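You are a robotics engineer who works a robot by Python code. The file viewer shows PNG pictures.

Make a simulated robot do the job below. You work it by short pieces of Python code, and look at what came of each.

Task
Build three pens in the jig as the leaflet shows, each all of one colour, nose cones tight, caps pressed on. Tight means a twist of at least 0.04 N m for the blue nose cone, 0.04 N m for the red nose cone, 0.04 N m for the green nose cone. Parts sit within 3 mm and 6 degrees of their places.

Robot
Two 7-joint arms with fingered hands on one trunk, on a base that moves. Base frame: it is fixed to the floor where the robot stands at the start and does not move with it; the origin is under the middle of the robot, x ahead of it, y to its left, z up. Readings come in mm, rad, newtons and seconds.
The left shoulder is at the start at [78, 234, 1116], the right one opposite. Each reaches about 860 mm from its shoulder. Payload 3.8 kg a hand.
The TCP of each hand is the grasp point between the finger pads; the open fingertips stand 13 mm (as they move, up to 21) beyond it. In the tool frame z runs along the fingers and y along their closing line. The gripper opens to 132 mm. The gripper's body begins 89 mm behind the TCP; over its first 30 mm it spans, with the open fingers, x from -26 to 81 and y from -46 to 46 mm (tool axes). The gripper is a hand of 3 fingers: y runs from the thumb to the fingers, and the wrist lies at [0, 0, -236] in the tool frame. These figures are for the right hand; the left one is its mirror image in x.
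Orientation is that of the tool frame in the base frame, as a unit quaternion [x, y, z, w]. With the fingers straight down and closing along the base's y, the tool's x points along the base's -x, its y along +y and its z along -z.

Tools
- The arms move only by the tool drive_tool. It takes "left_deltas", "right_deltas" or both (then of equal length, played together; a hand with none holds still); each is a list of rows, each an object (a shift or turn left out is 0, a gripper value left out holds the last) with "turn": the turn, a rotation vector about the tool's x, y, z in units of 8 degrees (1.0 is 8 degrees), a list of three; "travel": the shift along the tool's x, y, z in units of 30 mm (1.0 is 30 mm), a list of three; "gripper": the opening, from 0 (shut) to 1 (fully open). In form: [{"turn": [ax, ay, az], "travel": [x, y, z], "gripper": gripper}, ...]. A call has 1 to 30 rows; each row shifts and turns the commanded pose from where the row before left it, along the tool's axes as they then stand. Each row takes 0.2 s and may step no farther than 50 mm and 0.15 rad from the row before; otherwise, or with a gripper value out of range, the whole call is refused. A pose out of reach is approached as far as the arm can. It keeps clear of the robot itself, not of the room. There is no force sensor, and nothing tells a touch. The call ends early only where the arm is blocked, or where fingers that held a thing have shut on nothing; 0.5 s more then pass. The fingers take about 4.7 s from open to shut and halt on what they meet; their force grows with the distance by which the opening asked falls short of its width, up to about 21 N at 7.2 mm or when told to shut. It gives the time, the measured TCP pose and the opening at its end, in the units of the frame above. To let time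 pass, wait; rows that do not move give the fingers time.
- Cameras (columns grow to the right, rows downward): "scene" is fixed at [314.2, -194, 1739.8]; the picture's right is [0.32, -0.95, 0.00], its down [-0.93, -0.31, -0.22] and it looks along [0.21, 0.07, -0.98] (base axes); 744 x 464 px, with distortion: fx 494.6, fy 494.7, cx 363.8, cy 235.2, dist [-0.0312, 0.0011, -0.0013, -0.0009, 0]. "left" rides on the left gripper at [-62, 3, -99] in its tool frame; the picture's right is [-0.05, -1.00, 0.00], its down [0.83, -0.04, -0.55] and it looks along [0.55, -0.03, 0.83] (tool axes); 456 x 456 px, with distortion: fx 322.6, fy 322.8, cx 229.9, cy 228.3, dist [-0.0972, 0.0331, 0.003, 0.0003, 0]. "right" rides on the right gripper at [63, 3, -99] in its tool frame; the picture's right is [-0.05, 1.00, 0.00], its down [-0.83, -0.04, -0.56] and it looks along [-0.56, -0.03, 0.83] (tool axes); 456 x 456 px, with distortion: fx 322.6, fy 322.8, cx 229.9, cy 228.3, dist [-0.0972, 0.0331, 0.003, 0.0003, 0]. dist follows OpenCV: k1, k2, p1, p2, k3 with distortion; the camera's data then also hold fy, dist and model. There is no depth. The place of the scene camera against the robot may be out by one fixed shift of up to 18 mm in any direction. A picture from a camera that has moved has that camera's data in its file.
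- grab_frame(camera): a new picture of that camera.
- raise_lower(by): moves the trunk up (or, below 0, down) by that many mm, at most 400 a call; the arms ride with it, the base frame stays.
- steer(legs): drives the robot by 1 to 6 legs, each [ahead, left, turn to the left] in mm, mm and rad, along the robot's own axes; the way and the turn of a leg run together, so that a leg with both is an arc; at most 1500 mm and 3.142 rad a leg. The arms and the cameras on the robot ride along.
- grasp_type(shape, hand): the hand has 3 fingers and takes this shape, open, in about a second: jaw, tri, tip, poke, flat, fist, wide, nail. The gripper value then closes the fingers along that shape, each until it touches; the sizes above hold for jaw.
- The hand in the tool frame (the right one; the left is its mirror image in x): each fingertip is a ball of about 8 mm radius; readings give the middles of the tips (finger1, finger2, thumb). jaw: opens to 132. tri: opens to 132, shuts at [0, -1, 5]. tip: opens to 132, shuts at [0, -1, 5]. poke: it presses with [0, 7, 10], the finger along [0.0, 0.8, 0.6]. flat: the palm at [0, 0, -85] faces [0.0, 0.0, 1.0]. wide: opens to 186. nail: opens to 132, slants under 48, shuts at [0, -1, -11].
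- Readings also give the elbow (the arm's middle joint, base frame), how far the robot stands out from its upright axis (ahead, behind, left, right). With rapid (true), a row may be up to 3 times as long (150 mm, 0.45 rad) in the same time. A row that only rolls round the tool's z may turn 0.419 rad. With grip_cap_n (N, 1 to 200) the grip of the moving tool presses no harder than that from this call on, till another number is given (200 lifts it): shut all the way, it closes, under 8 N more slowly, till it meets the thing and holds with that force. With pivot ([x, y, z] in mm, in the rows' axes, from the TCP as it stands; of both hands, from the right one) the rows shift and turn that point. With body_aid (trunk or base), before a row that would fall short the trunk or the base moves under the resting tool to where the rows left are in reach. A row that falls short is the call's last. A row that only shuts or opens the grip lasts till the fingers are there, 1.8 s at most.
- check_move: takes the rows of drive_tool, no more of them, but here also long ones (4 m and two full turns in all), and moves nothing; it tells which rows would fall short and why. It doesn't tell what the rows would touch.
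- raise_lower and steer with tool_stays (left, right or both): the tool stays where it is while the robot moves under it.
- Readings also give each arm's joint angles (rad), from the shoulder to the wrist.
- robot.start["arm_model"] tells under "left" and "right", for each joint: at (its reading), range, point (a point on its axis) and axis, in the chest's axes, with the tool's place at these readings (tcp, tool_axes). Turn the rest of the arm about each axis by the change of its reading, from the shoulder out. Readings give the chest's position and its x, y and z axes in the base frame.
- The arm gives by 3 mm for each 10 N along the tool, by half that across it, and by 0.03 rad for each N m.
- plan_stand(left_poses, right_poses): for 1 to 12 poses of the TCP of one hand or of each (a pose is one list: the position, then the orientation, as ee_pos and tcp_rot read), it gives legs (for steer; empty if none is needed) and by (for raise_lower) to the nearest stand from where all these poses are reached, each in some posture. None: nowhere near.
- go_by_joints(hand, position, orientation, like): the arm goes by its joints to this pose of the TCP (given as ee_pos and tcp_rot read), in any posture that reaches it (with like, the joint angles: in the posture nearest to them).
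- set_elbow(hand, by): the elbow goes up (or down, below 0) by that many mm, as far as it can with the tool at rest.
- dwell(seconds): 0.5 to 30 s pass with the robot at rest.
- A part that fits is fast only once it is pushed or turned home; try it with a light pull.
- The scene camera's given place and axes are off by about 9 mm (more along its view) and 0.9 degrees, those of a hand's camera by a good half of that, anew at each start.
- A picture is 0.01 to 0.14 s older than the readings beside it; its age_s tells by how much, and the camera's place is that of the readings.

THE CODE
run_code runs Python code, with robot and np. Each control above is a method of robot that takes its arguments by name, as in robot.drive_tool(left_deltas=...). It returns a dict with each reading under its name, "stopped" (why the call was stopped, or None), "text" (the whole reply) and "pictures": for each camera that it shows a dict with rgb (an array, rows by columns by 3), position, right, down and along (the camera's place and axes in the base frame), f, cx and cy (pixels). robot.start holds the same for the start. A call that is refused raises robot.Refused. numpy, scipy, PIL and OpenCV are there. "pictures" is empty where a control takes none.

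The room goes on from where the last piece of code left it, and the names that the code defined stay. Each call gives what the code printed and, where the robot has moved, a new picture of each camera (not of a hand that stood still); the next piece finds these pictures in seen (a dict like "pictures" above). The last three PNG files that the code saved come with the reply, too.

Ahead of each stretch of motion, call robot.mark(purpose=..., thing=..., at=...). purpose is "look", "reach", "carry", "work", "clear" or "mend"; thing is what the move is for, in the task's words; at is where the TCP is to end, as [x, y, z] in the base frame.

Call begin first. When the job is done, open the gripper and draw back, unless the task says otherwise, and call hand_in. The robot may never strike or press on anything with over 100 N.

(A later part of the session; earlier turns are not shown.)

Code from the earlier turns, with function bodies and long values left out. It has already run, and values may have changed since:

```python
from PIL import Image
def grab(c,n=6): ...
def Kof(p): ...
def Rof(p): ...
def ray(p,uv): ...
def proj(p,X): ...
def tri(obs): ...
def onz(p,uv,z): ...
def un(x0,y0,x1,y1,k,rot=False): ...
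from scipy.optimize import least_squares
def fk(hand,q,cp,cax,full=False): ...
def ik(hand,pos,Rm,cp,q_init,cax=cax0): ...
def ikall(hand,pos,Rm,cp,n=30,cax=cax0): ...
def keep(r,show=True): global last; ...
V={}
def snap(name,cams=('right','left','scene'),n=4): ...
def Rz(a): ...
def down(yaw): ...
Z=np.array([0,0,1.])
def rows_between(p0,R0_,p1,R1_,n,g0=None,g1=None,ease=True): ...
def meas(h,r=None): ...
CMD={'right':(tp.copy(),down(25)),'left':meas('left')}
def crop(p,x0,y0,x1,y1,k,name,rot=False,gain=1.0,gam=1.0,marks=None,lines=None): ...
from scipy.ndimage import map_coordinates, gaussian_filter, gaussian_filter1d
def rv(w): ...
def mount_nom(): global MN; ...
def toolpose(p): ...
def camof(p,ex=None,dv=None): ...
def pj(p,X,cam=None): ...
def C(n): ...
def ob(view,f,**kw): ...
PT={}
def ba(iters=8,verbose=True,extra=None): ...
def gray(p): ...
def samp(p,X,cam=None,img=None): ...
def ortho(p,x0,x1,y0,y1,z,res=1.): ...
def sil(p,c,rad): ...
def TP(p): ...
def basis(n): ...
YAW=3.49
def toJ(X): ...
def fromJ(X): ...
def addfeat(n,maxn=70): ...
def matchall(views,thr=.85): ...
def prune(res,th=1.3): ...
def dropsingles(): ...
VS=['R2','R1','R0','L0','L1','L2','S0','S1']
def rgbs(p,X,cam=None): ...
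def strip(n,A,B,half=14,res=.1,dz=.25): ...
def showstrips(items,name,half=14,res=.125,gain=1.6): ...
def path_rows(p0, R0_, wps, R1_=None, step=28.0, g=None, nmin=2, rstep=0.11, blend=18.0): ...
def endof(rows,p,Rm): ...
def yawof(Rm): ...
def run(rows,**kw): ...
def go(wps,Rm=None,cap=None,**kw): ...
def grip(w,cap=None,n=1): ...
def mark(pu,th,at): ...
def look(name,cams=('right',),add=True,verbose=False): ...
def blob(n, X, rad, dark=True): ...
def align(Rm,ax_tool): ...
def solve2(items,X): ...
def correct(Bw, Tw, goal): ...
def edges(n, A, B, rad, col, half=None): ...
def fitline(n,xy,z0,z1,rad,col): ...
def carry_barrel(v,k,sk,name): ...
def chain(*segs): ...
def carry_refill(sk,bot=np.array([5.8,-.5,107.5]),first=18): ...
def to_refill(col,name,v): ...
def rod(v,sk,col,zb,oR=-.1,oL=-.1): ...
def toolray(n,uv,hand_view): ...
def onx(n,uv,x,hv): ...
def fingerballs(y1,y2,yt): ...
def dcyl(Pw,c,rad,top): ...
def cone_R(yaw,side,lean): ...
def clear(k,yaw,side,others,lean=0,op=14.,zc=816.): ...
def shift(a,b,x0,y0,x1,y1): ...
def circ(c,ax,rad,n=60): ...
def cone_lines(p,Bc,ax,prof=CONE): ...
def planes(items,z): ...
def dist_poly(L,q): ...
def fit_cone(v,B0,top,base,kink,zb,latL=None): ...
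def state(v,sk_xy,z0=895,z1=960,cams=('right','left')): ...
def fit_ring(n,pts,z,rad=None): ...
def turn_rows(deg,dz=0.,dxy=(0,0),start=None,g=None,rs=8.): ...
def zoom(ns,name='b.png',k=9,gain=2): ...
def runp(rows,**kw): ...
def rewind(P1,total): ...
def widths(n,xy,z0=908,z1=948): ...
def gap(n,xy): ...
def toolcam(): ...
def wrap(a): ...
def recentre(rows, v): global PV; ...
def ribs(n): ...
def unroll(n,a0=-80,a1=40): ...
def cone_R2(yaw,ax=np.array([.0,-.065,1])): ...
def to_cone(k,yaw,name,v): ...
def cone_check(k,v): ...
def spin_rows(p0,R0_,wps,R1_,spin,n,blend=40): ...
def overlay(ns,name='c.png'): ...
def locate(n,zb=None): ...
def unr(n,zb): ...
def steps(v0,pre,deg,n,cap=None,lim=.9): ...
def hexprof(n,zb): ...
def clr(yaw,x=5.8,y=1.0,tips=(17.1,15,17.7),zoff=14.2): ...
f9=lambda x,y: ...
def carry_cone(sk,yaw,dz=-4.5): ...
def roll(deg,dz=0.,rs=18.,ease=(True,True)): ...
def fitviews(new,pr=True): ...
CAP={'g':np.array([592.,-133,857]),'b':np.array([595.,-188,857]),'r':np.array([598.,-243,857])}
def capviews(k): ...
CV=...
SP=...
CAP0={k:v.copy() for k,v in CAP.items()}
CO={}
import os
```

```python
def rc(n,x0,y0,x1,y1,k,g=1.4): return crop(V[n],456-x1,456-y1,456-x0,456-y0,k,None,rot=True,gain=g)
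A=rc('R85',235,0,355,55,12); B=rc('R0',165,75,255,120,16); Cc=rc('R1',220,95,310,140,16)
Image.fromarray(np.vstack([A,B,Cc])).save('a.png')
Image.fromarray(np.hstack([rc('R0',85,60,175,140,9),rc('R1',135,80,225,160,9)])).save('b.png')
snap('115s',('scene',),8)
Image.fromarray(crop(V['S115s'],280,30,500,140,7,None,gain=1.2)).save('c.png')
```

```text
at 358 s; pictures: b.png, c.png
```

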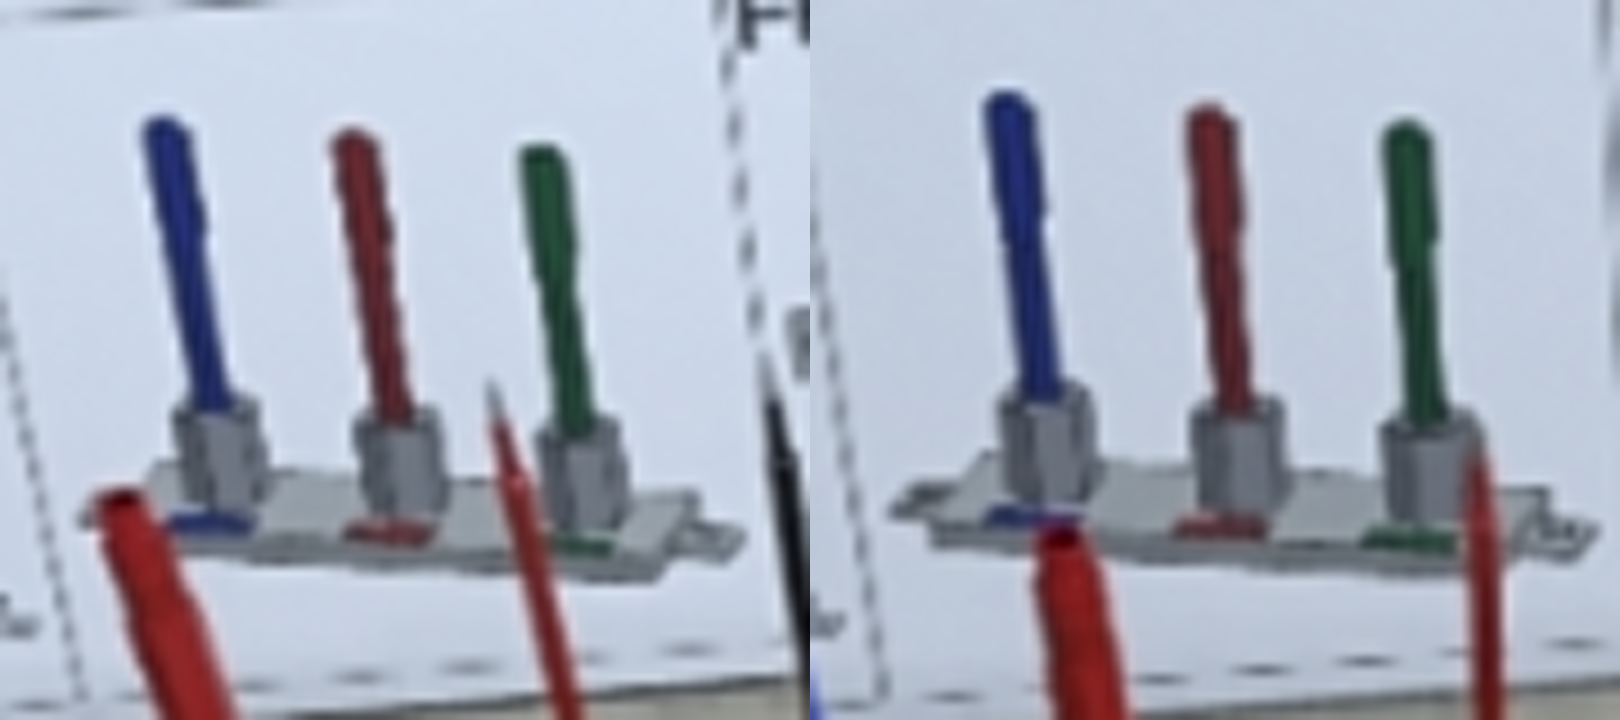

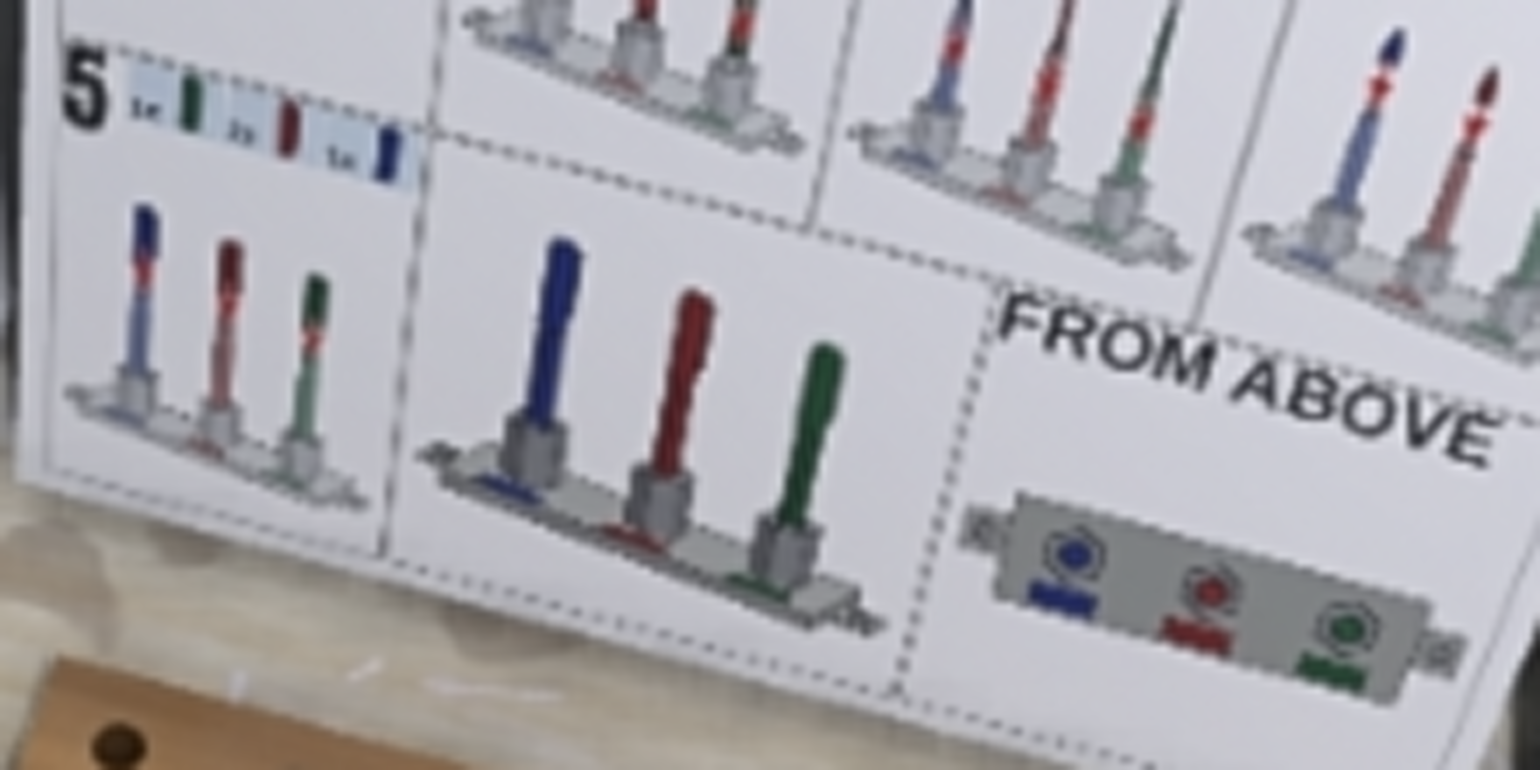

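View /workdir/runs/start0/a.png

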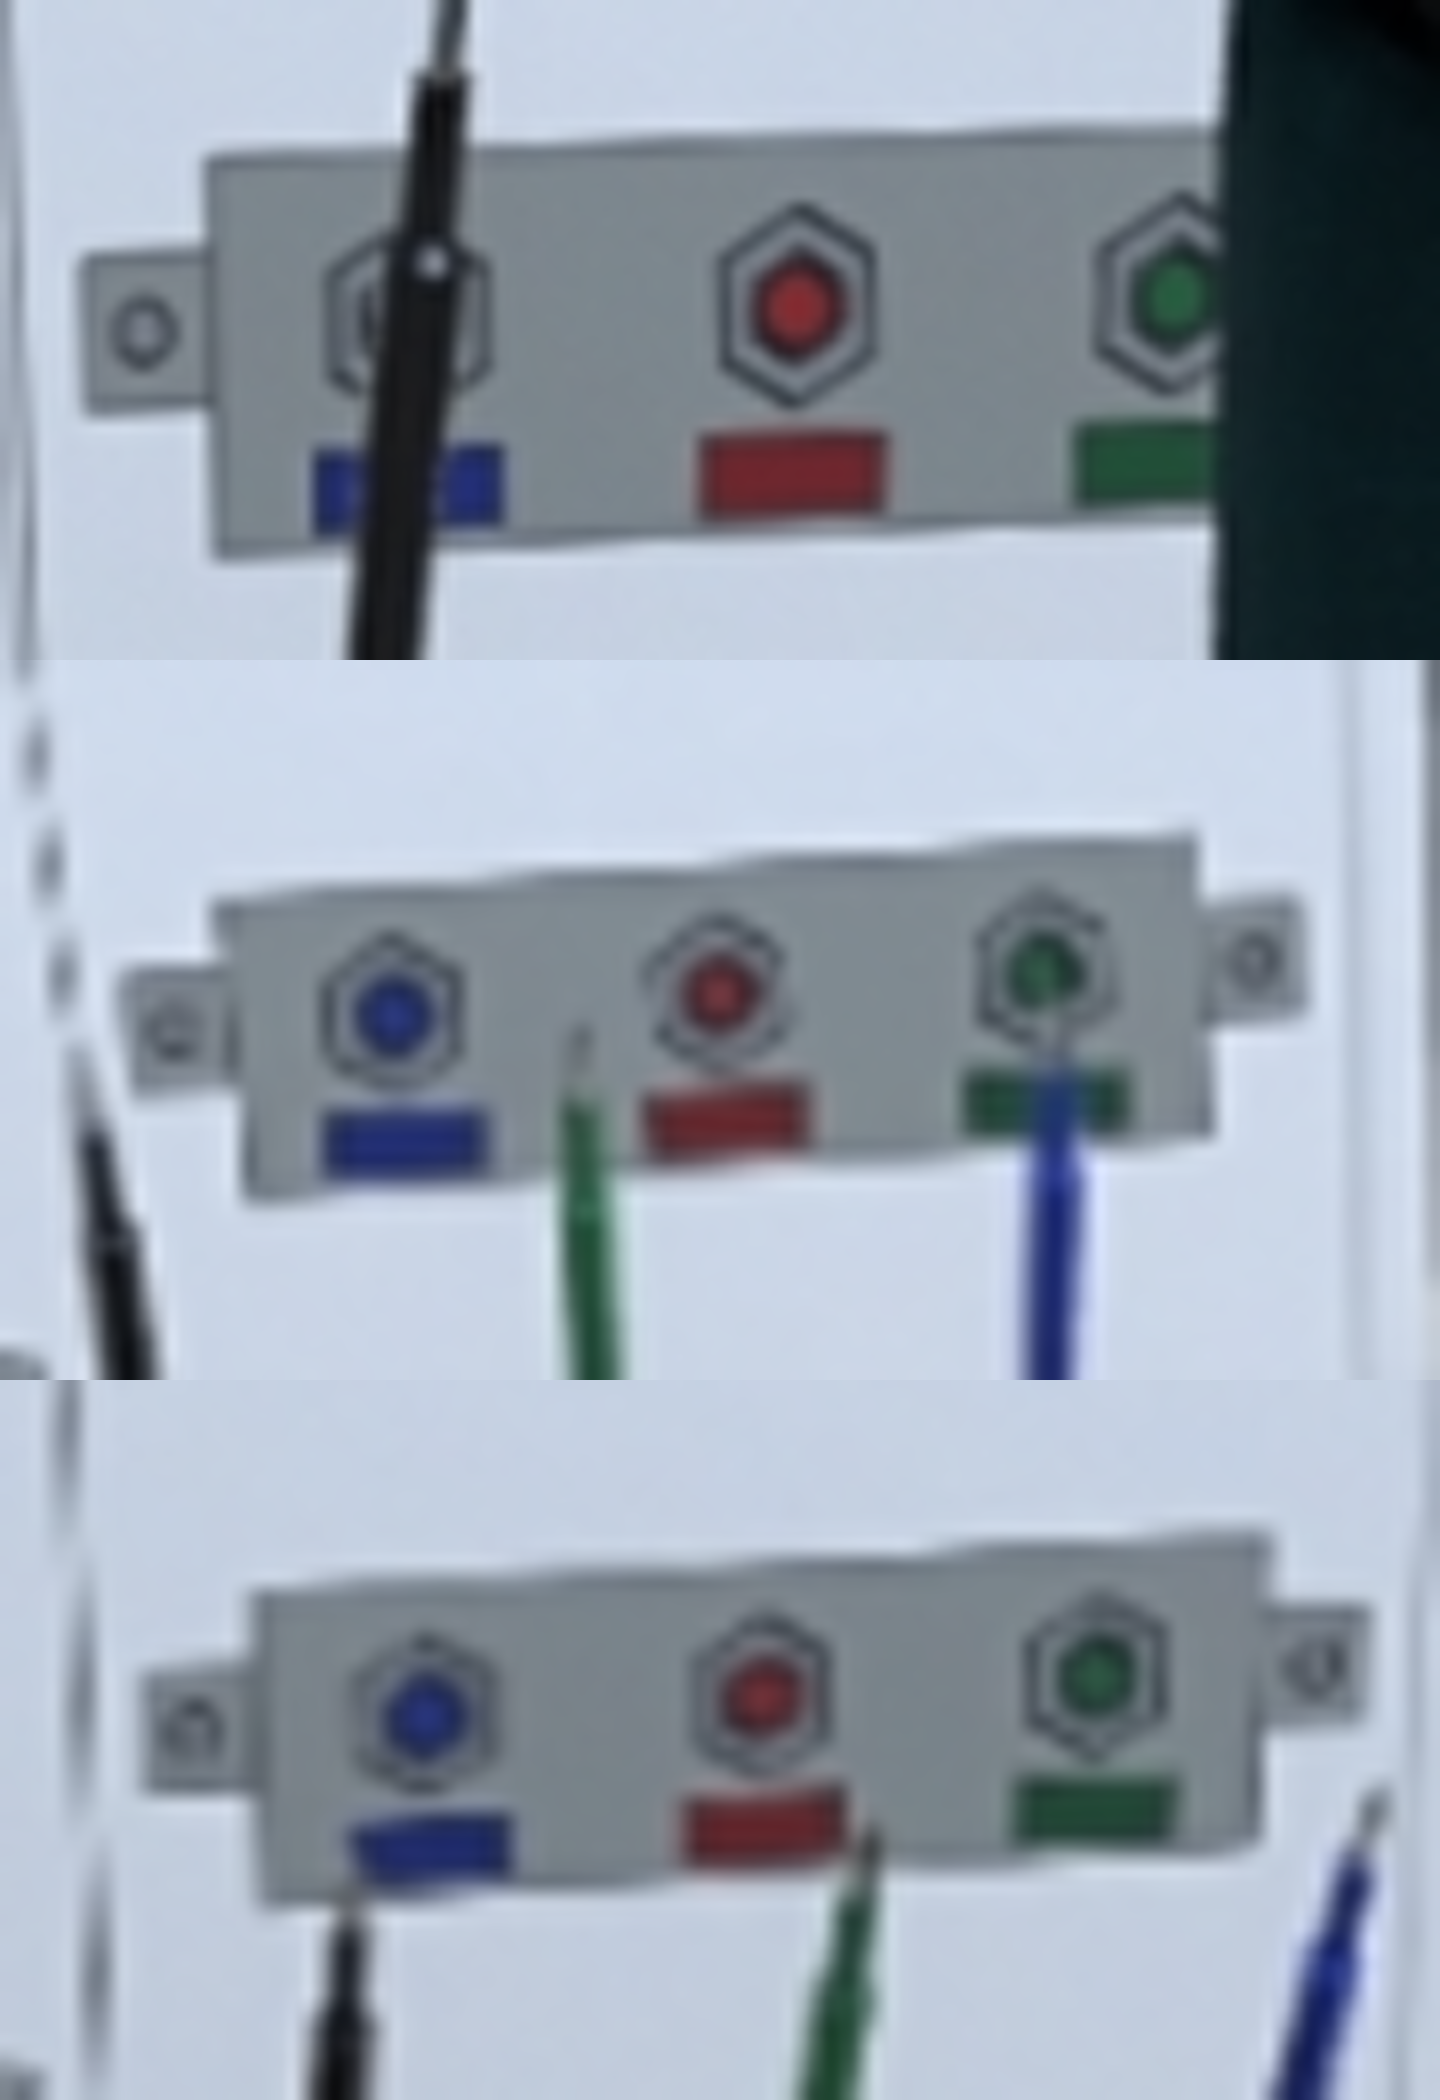

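```python
def back(x0,y0,k,u,v): return np.array([456-(x0+(u+.5)/k)-.5,456-(y0+(v+.5)/k)-.5])
Pa,r1=tri([(C('R85'),back(235,0,12,798,306)),(C('R0'),back(165,75,16,718,992-660)),(C('R1'),back(220,95,16,762,1696-1380))])
Pb,r2=tri([(C('R85'),back(235,0,12,143,332)),(C('R0'),back(165,75,16,175,1030-660)),(C('R1'),back(220,95,16,193,1727-1380))])
Pc,r3=tri([(C('R0'),back(85,60,9,352,145)),(C('R1'),back(135,80,9,1210-810,120)),(C('S115s'),np.array([280+695.5/7-.5,30+302.5/7-.5]))])
print(Pa,Pb,Pc,r1,r2,r3)
ex=(Pa-Pb)*[1,1,0]; ex/=np.linalg.norm(ex); ey=Pc-Pa; ey-=ex*(ey@ex); ey/=np.linalg.norm(ey); print(ex,ey)
def leaf(n,u0,u1,v0,v1,res):
    us=np.arange(u0,u1,res); vs=np.arange(v1,v0,-res); X=Pa+us[None,:,None]*ex+vs[:,None,None]*ey; cam=camof(V[n])
    if (((X-cam[0])@cam[1])[...,2]<50).any(): return None
    uv=pj(V[n],X,cam)
    if uv.min()<0 or uv.max()>455: return None
    a=V[n].get('avg',V[n]['rgb']).astype(float)
    return np.stack([map_coordinates(a[...,k],[uv[...,1],uv[...,0]],order=3) for k in range(3)],-1),np.linalg.norm(uv[0,-1]-uv[0,0])/(u1-u0)
cu,cv_=(Pc-Pa)@ex,(Pc-Pa)@ey; print(cu,cv_)
def best(u0,u1,v0,v1,m=8,thr=70):
    out=[]
    for n in VS:
        if V[n]['cam']=='scene': continue
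        r_=leaf(n,u0,u1,v0,v1,1.)
        if r_ is None: continue
        im,sc=r_
        if np.percentile(im[...,0],45)>thr: out.append((round(sc,2),n))
    return sorted(out)[::-1][:m]
rows_=[]
for uc in(-38,0,38):
    b_=best(uc-11,uc+11,-11,11,thr=60); print(uc,b_); ims=[leaf(n,uc-11,uc+11,-11,11,.11)[0] for s,n in b_]
    ims=[i/np.percentile(i,85)*190 for i in ims]; ims=(ims+[ims[0]*0]*8)[:8]; rows_.append(np.hstack(ims))
Image.fromarray(np.clip(np.vstack(rows_),0,255).astype(np.uint8)).save('a.png')
b_=best(cu-45,cu+45,cv_-45,cv_+12,m=6); print(b_)
ims=[leaf(n,cu-45,cu+45,cv_-45,cv_+12,.15)[0] for s,n in b_]; ims=[i/np.percentile(i,85)*230 for i in ims]; ims=(ims+[ims[0]*0]*6)[:6]
Image.fromarray(np.clip(np.vstack([np.hstack(ims[:3]),np.hstack(ims[3:])]),0,255).astype(np.uint8)).save('b.png')
```

```text
[ 771.48 -210.5   863.99] [ 769.04 -147.44  863.26] [783.96 -58.63 902.64] [array([0.1, 0.1]), array([ 0. , -0.1]), array([-0.1,  0. ])] [array([0.2, 0. ]), array([-0. ,  0.1]), array([-0.1, -0.1])] [array([-0.1,  0.2]), array([ 0.2, -0.2]), array([0.1, 0.1])]
[ 0.04 -1.    0.  ] [0.43 0.02 0.9 ]
-151.27260093786236 42.78061777678917
-38 [(np.float64(0.9), 'R723'), (np.float64(0.89), 'R724'), (np.float64(0.88), 'R725'), (np.float64(0.88), 'R57'), (np.float64(0.87), 'R80'), (np.float64(0.87), 'R726'), (np.float64(0.86), 'R54'), (np.float64(0.84), 'R85')]
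0 [(np.float64(1.69), 'R28'), (np.float64(0.9), 'R724'), (np.float64(0.88), 'R725'), (np.float64(0.86), 'R726'), (np.float64(0.86), 'R57'), (np.float64(0.85), 'R54'), (np.float64(0.85), 'R32'), (np.float64(0.82), 'R85')]
38 [(np.float64(1.65), 'R35'), (np.float64(0.88), 'R725'), (np.float64(0.85), 'R726'), (np.float64(0.84), 'R54'), (np.float64(0.83), 'R57'), (np.float64(0.83), 'R31'), (np.float64(0.79), 'R92'), (np.float64(0.75), 'R86')]
[(np.float64(1.3), 'R2'), (np.float64(1.03), 'R28'), (np.float64(0.75), 'R32'), (np.float64(0.72), 'R31'), (np.float64(0.6), 'R1'), (np.float64(0.56), 'R0')]
at 358 s; pictures: a.png, b.png
```

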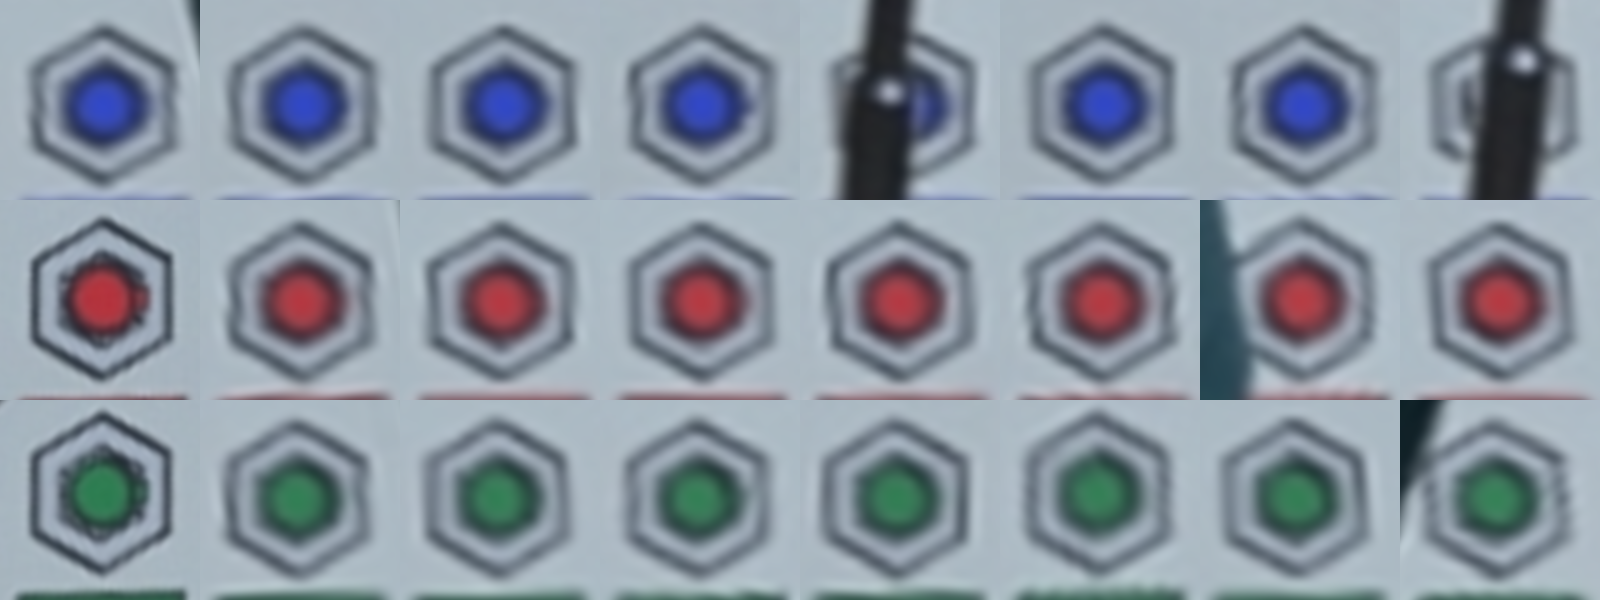

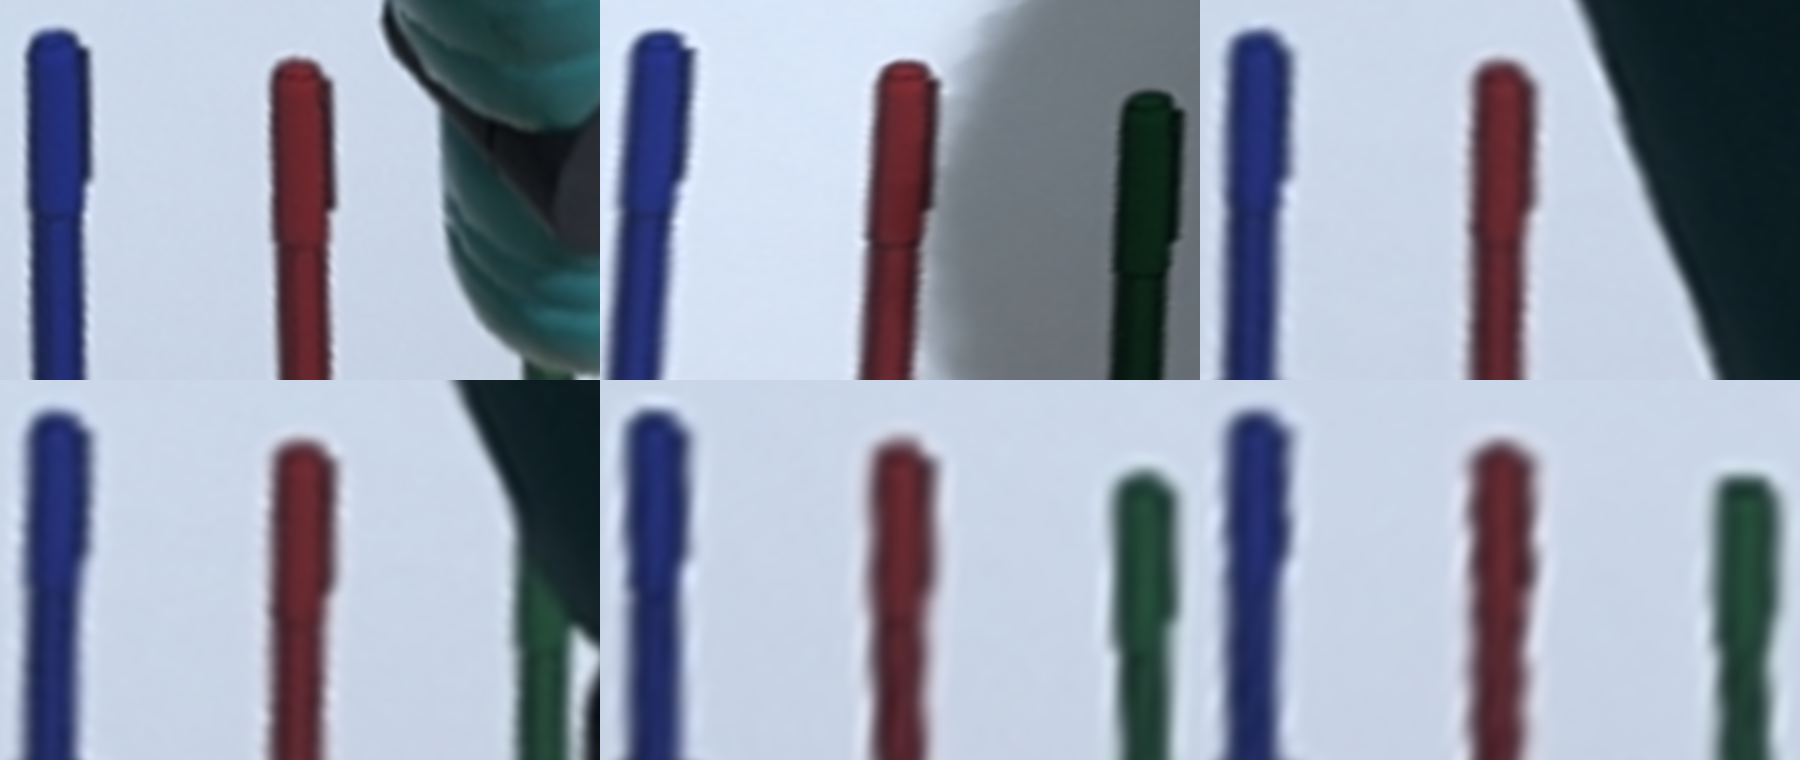

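```python
KG=np.array([0,3.0,4.5]); CN={'g':'green cap','r':'red cap','b':'blue cap'}
def to_cap(k,v,off,zup=985,rapid=False):
    c,Rc=CMD['right']; Rn=down(4.); tgt=np.r_[CAP[k][:2],CAP[k][2]-12]-Rn@KG; d=(tgt-c)*[1,1,0]; d/=np.linalg.norm(d); off=np.array(off)
    mark('reach',CN[k],tgt)
    rows=path_rows(c,Rc,[np.r_[c[:2],zup-22-off[2]]],step=14,g=20); p_,R_=endof(rows,c,Rc); spin=-((yawof(Rc)-4.)%360)
    rows+=spin_rows(p_,R_,[np.r_[c[:2],zup-off[2]],np.r_[(c+90*d)[:2],zup-8-off[2]],np.r_[tgt[:2],925]-off,tgt+[0,0,26]-off],Rn,spin,int(max(15,-spin/9)),blend=35)
    tx=robot.check_move(right_deltas=rows)['text']; assert 'every row' in tx,tx
    run(rows,**({'rapid':True} if spin<-90 else {})); look(v,('right','left')); t,Rm=TP(V['R'+v]); print('cmd err',t-CMD['right'][0],'to go',tgt-t)
    showstrips([(n+v,np.r_[CAP[k][:2],795],np.r_[CAP[k][:2],885]) for n in'RL'],'a.png',half=25,res=.1,gain=2)
    return tgt
tgt=to_cap('g','116',[0,1.4,7.2])
```

```text
t 361.7 stop None cmd [ 593.87 -139.88  867.41] err [-1.07  0.68  6.69] rot [-0.   -0.   -3.77] w 20.1 q [1.948, 1.232, -1.578, 1.696, -1.4, 1.344, 2.367]
R116 n 12 tcp [ 593.29 -139.86  873.82] z [1.28 0.1 ] yaw 3.72 dv [ 0.22 -0.65 -0.2  -0.12  0.21 -0.83]
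L116 n 54 tcp [411.31  61.58 958.08] z [ 133.53 -368.77] yaw 109.98 dv [ 0.25 -0.06  0.34 -1.48  0.32  1.5 ]
EXr [ 2.6   0.77 -7.4   3.76 -8.04 -1.5 ] tz 800.8
cmd err [-0.58  0.02  6.41] to go [  0.58   1.38 -25.21]
at 362 s; pictures: scene, right, a.png
```

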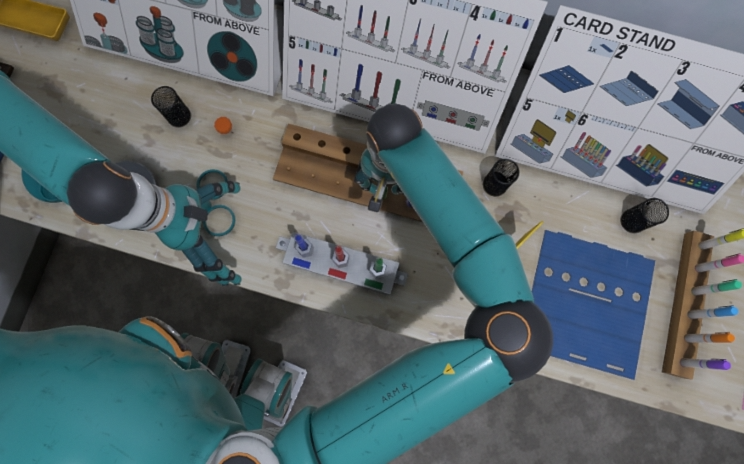

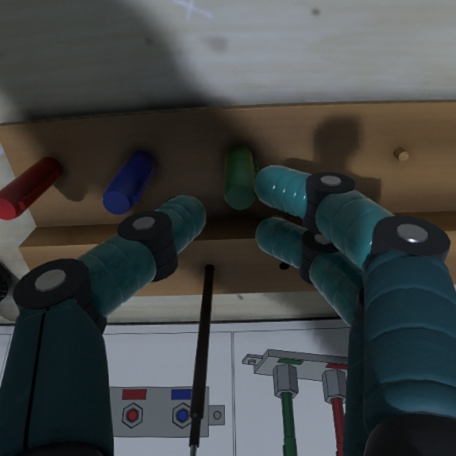

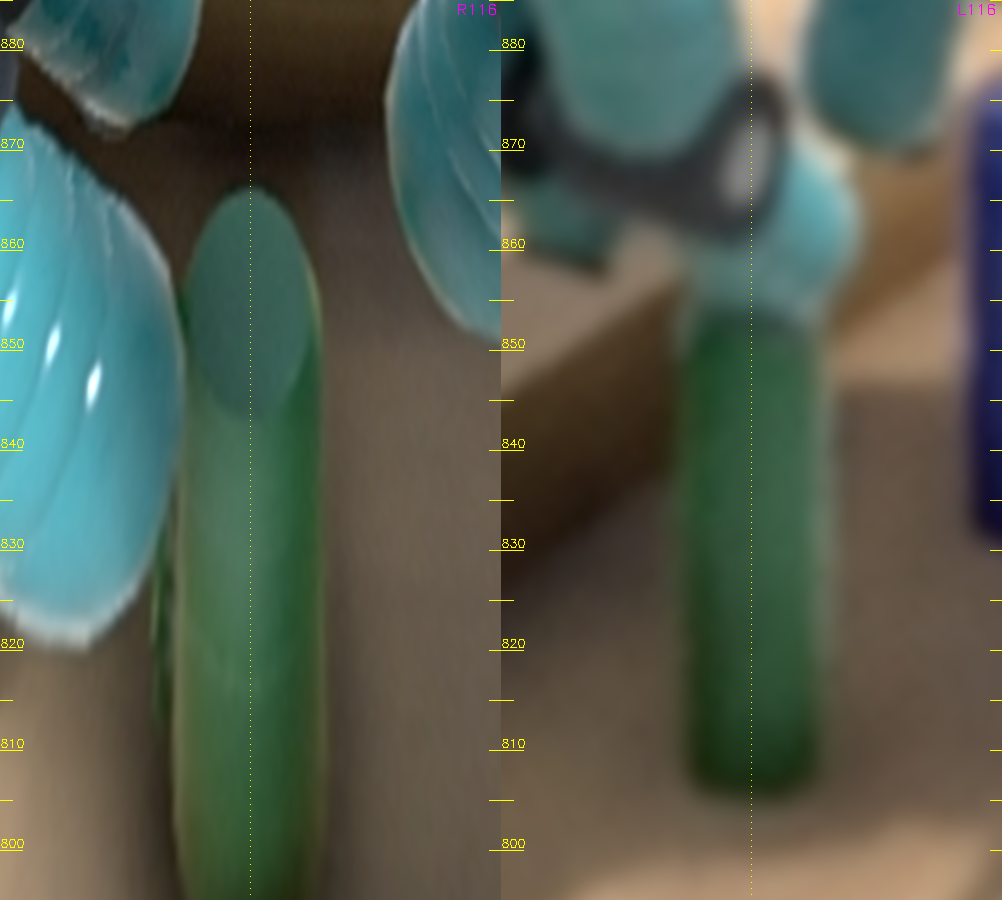

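```python
def captop(n,X0):
    p=V[n]; X=np.array(X0,float); cam=camof(p); t=np.linspace(0,2*np.pi,36,endpoint=False); rs=np.linspace(4.4,7.4,40); D=np.c_[np.cos(t),np.sin(t),0*t]
    for it in range(4):
        im,_=rgbs(p,X+rs[None,:,None]*D[:,None,:],cam); g=np.linalg.norm(np.gradient(gaussian_filter1d(np.log(im+6),2,axis=1),axis=1),axis=2)
        rr=rs[g.argmax(1)]; o=least_squares(lambda x:D[:,:2]@x+6.1-rr,[0,0],loss='cauchy',f_scale=.15).x; X[:2]+=o
    return X
def spix(n,X0,dx,z):
    u=np.cross(X0-camof(V[n])[0],Z); u/=np.linalg.norm(u); return pj(V[n],np.r_[X0[:2],z]+u*dx)
CO['g'].append(('R116',spix('R116',CAP['g'],-.1,854.7)))
for k in 'gbr':
    X,res=tri([(C(n),uv) for n,uv in CO[k]]); print(k,X,X-CAP[k],np.abs(res).max()); CAP[k]=X; print('   seen now',captop('R116',X)-X)
X=onz(C('R116'),CO['g'][-1][1],CAP['g'][2]); print(X-CAP['g'])
t,Rm=TP(V['R116']); tgt=np.r_[(X+CAP['g'])[:2]/2,CAP['g'][2]-12]-down(4)@KG; print(tgt-t)
go(CMD['right'][0]+tgt-t,None,step=8)
look('117',('right','left'),add=False); t,Rm=TP(V['R117']); X=captop('R117',CAP['g']); print('in tool',Rm.T@(X-[0,0,12]-t),Rm.T@(CAP['g']-[0,0,12]-t))
def zoomc(ns,name='b.png',k=7,gain=2.2,**kw): Image.fromarray(np.hstack([crop(V[n],195,125,275,260,k,None,gain=gain,gam=.8,**kw) for n in ns])).save(name)
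zoomc(['R117'],lines=[pj(V['R117'],circ(X,Z,6.1))])
```

```text
g [ 593.58 -135.46  856.01] [-0.08  0.02 -0.1 ] 1.3
   seen now [-0.07  0.03  0.  ]
b [ 596.86 -190.19  856.07] [-0.    0.02 -0.04] 1.1
   seen now [-0.29 -0.24  0.  ]
r [ 600.38 -245.18  855.88] [ 0.    0.02 -0.04] 0.7
   seen now [-0.08 -0.37  0.  ]
[-0.62  0.03  0.  ]
[  0.19   1.42 -25.31]
t 362.7 stop None cmd [ 594.06 -138.46  842.1 ] err [0.34 0.26 7.3 ] rot [-2.   -0.07 -1.77] w 20.1 q [1.904, 1.208, -1.588, 1.686, -1.433, 1.302, 2.372]
R117 n 7 tcp [ 594.24 -138.24  848.21] z [-0.4  -0.45] yaw 3.8 dv [-0.   -0.44 -0.23 -0.08  0.29 -0.58]
L117 n 56 tcp [411.11  61.54 958.08] z [ 133.83 -368.96] yaw 109.98 dv [ 0.12 -0.06  0.23 -0.51  0.11  0.55]
EXr [ 2.59  0.76 -7.36  3.75 -8.02 -1.53] tz 800.77
in tool [0.3  2.84 4.19] [0.47 2.82 4.19]
at 363 s; pictures: scene, right, b.png
```

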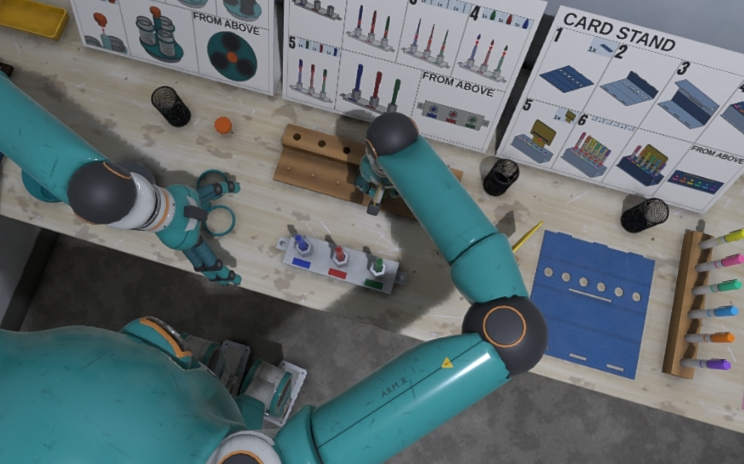

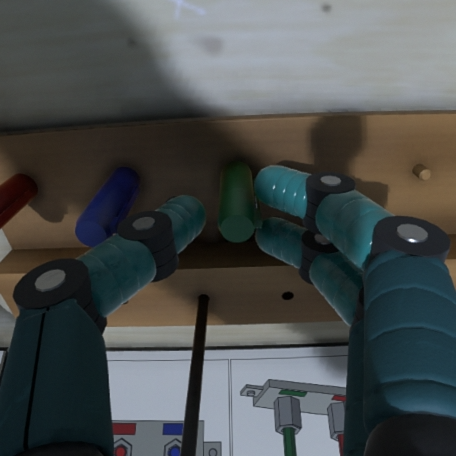

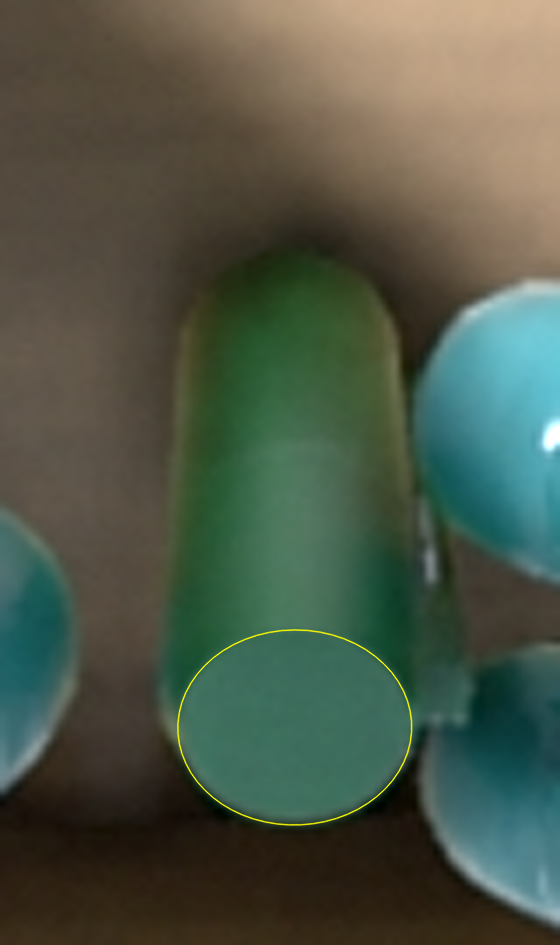

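```python
grip(0,cap=10,n=3); snap('118',('right',),8)
mark('carry','green cap',np.r_[PT['sg'][:2],940])
go(CMD['right'][0]+[0,0,14],None,nmin=3); look('119',('right','left'),add=False); zoomc(['R117','R118','R119'])
showstrips([(n,np.r_[CAP['g'][:2],795],np.r_[CAP['g'][:2],885]) for n in['R119','L119','L117']],'a.png',half=20,res=.1,gain=2)
```

```text
t 364.8 stop None cmd [ 594.06 -138.46  842.1 ] err [0.54 0.26 7.8 ] rot [ 0.07 -2.   -1.77] w 3.2 q [1.906, 1.208, -1.588, 1.686, -1.433, 1.3, 2.374]
  tips [[11.3, 10.4, 4.6], [-11.6, 4.1, 4.7], [0.8, -9.8, 4.1]]
t 365.8 stop None cmd [ 594.06 -138.46  856.1 ] err [ 1.64 -0.74  7.1 ] rot [ 0.07 -2.   -3.77] w 2.6 q [1.925, 1.22, -1.576, 1.691, -1.417, 1.328, 2.368]
R119 n 7 tcp [ 594.75 -139.28  863.09] z [1.4  0.82] yaw 3.8 dv [ 0.08 -0.11  0.11  0.02 -0.15 -0.18]
L119 n 57 tcp [411.07  61.56 958.12] z [ 133.95 -369.02] yaw 109.97 dv [ 0.19 -0.03  0.21 -0.52  0.03  0.54]
EXr [ 2.59  0.76 -7.35  3.76 -8.01 -1.54] tz 800.76
at 366 s; pictures: scene, right, b.png, a.png
```

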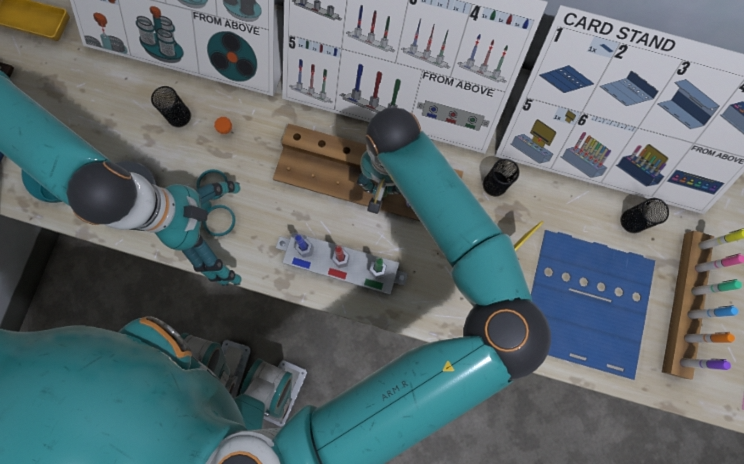

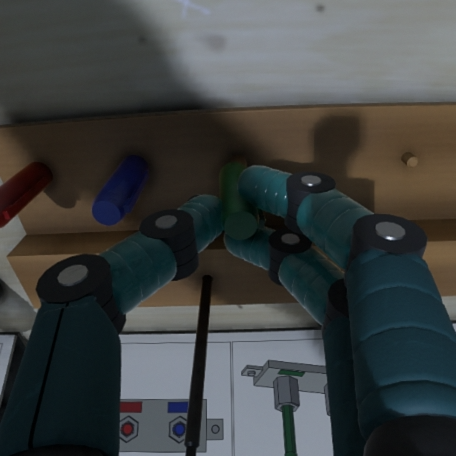

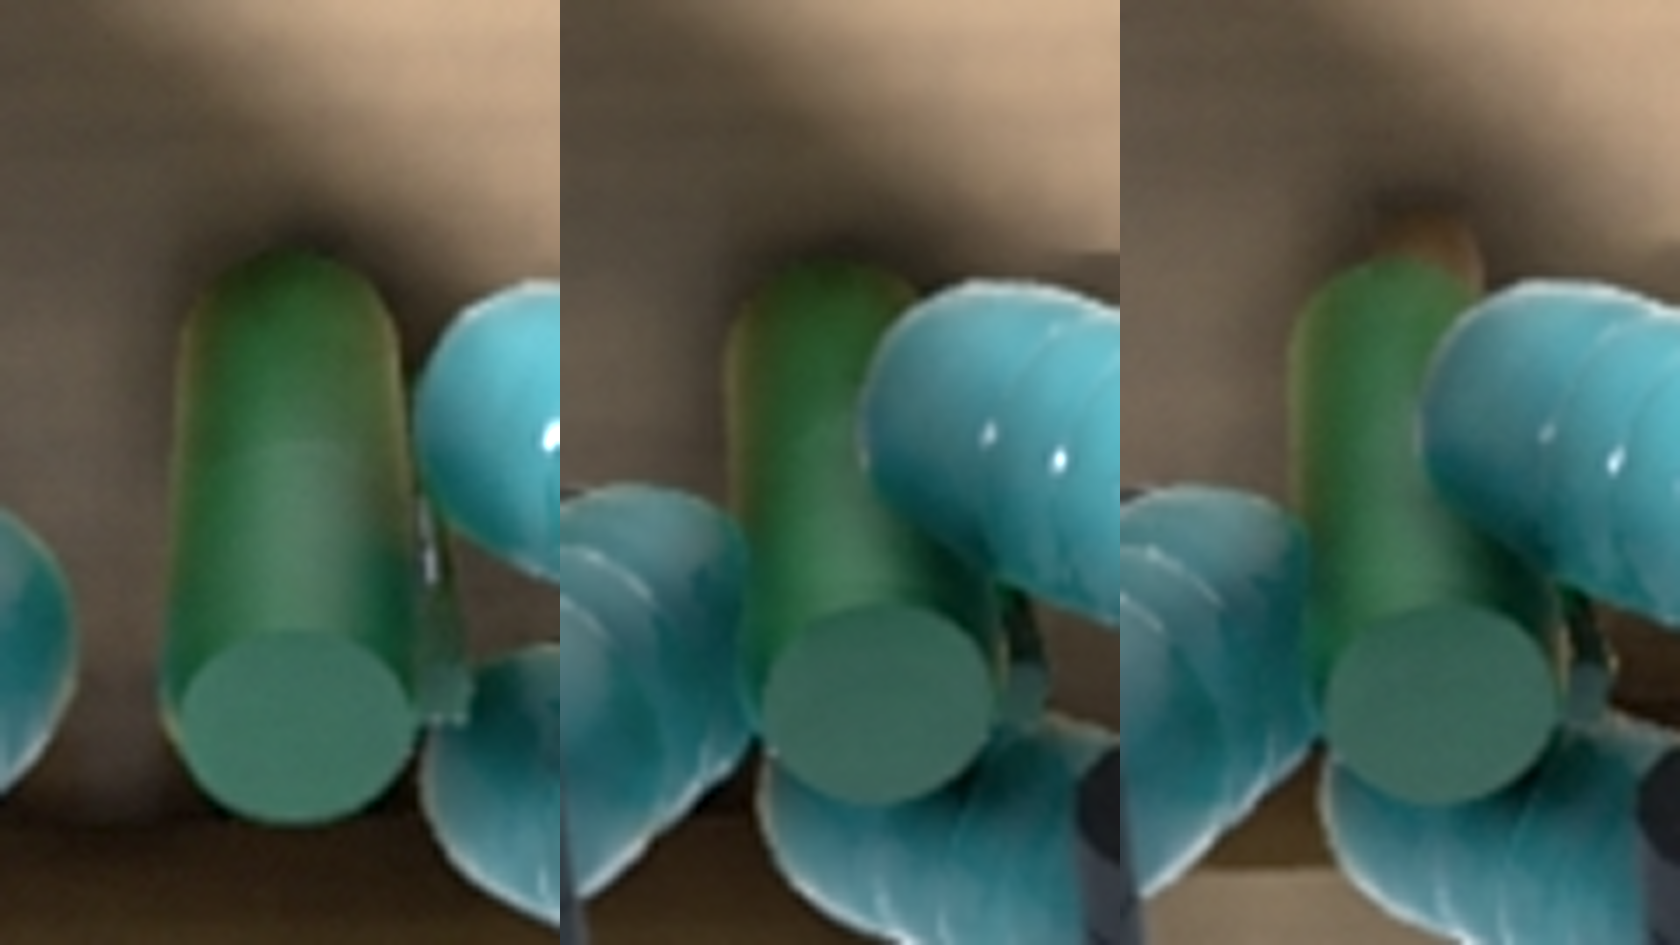

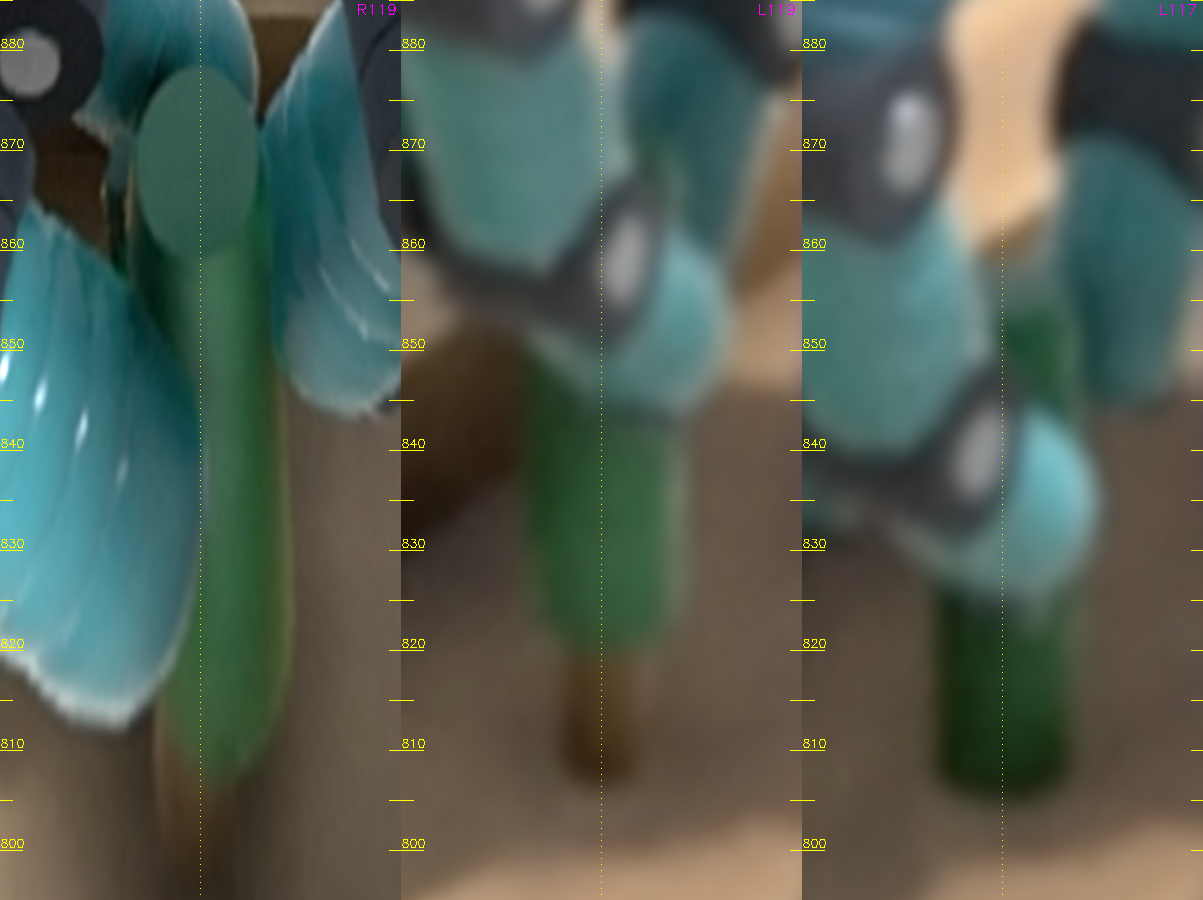

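```python
f7=un(195,125,275,260,7); LC=47.; RC=7.1
def fit_cap(v,B0,top,base,zb,latL=(),sz=.3):
    p=V['R'+v]; cam=camof(p)
    def f(x):
        Bc=x[:3]; ax=np.r_[x[3:],1]; ax/=np.linalg.norm(ax); L0_=pj(p,circ(Bc,ax,RC),cam)
        r_=list((pj(p,Bc+LC*ax,cam)-top)/.25)+[dist_poly(L0_,q)/.5 for q in base]+[(Bc[2]-zb)/sz]
        for z,l in latL:
            u=np.cross(B0-camof(V['L'+v])[0],Z); u/=np.linalg.norm(u); r_.append(((Bc+ax*(z-Bc[2])-B0)@u-l)/.25)
        return np.array(r_)
    o=least_squares(f,np.r_[B0[:2],zb,0,0],x_scale=[1,1,1,.04,.04]); ax=np.r_[o.x[3:],1]; print('  res',o.fun)
    return o.x[:3],ax/np.linalg.norm(ax)
Bc,ax=fit_cap('117',CAP['g'],f7(295,727),[f7(*q) for q in[(183,330),(205,290),(250,258),(292,249),(335,258),(375,285),(397,325)]],809.0); print('standing',Bc-CAP['g'],ax)
Bc,ax=fit_cap('119',CAP['g'],f7(322,703),[f7(*q) for q in[(171,335),(195,292),(235,266),(280,257),(320,267)]],823.7); print('held',Bc-CAP['g'],ax)
t,Rm=TP(V['R119']); HB=Rm.T@(Bc-t); HA=Rm.T@ax; print(HB,HA)
def carry_cap(sk,yaw,off,dxy=(0,0)):
    c,Rc=CMD['right']; off=np.array(off); Rg=align(down(yaw),-HA); tgt=np.r_[PT[sk][:2],951.]-Rg@HB-off; spin=(yaw-yawof(Rc))%360
    d=(c-tgt)*[1,1,0]; d/=np.linalg.norm(d); c2=c[:2]+dxy
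    rows=path_rows(c,Rc,[np.r_[c2,c[2]+6],np.r_[c2,892-off[2]]],step=10,blend=2); p_,R_=endof(rows,c,Rc)
    rows+=spin_rows(p_,R_,[np.r_[c2,950-off[2]],np.r_[(tgt+d*100)[:2],tgt[2]+9],np.r_[(tgt+d*12)[:2],tgt[2]+9],tgt],Rg,spin,20)
    tx=robot.check_move(right_deltas=rows)['text']; assert 'every row' in tx,tx
    run(rows,rapid=True)
carry_cap('sg',180,[.3,1.,7.],dxy=(-.3,1.2))
pen=np.r_[PT['sg'][:2],914.8]
state('120',pen,890,1000); zoomc(['R119','R120'])
```

```text
res [ 0.01  0.02  1.88  0.19 -0.52 -0.27 -0.25  0.57  1.55  0.18]
standing [ -0.89   0.18 -46.96] [ 0.02 -0.    1.  ]
  res [ 0.    0.    0.32 -0.1  -0.39  0.15  0.23  0.01]
held [  0.61  -2.13 -32.31] [-0.03  0.05  1.  ]
[ 0.5   1.69 39.39] [ 0.03  0.06 -1.  ]
t 370.9 stop None cmd [ 451.76 -171.08  983.2 ] err [-0.76  1.38  6.5 ] rot [-1.55 -2.55 -7.96] w 3.5 q [2.011, 1.609, -1.271, 2.236, -1.262, 1.628, -0.471]
R120 n 29 tcp [ 451.47 -170.06  989.67] z [ 30.15 -58.32] yaw 179.69 dv [ 0.72 -0.26 -0.45 -0.58 -1.2  -0.04]
L120 n 54 tcp [411.12  61.57 958.18] z [ 134.23 -369.17] yaw 109.98 dv [ 0.24 -0.11  0.16 -0.58 -0.1   0.6 ]
EXr [ 2.61  0.77 -7.31  3.77 -8.04 -1.46] tz 800.72
base by hand [ -0.42  -0.05 950.49] cmd base [ -0.3  -1.  944. ] [[11.2, 11.1, 5.2], [-11.6, 5.1, 3.9], [0.8, -9.8, 4.1]]
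at 371 s; pictures: scene, right, a.png, b.png
```

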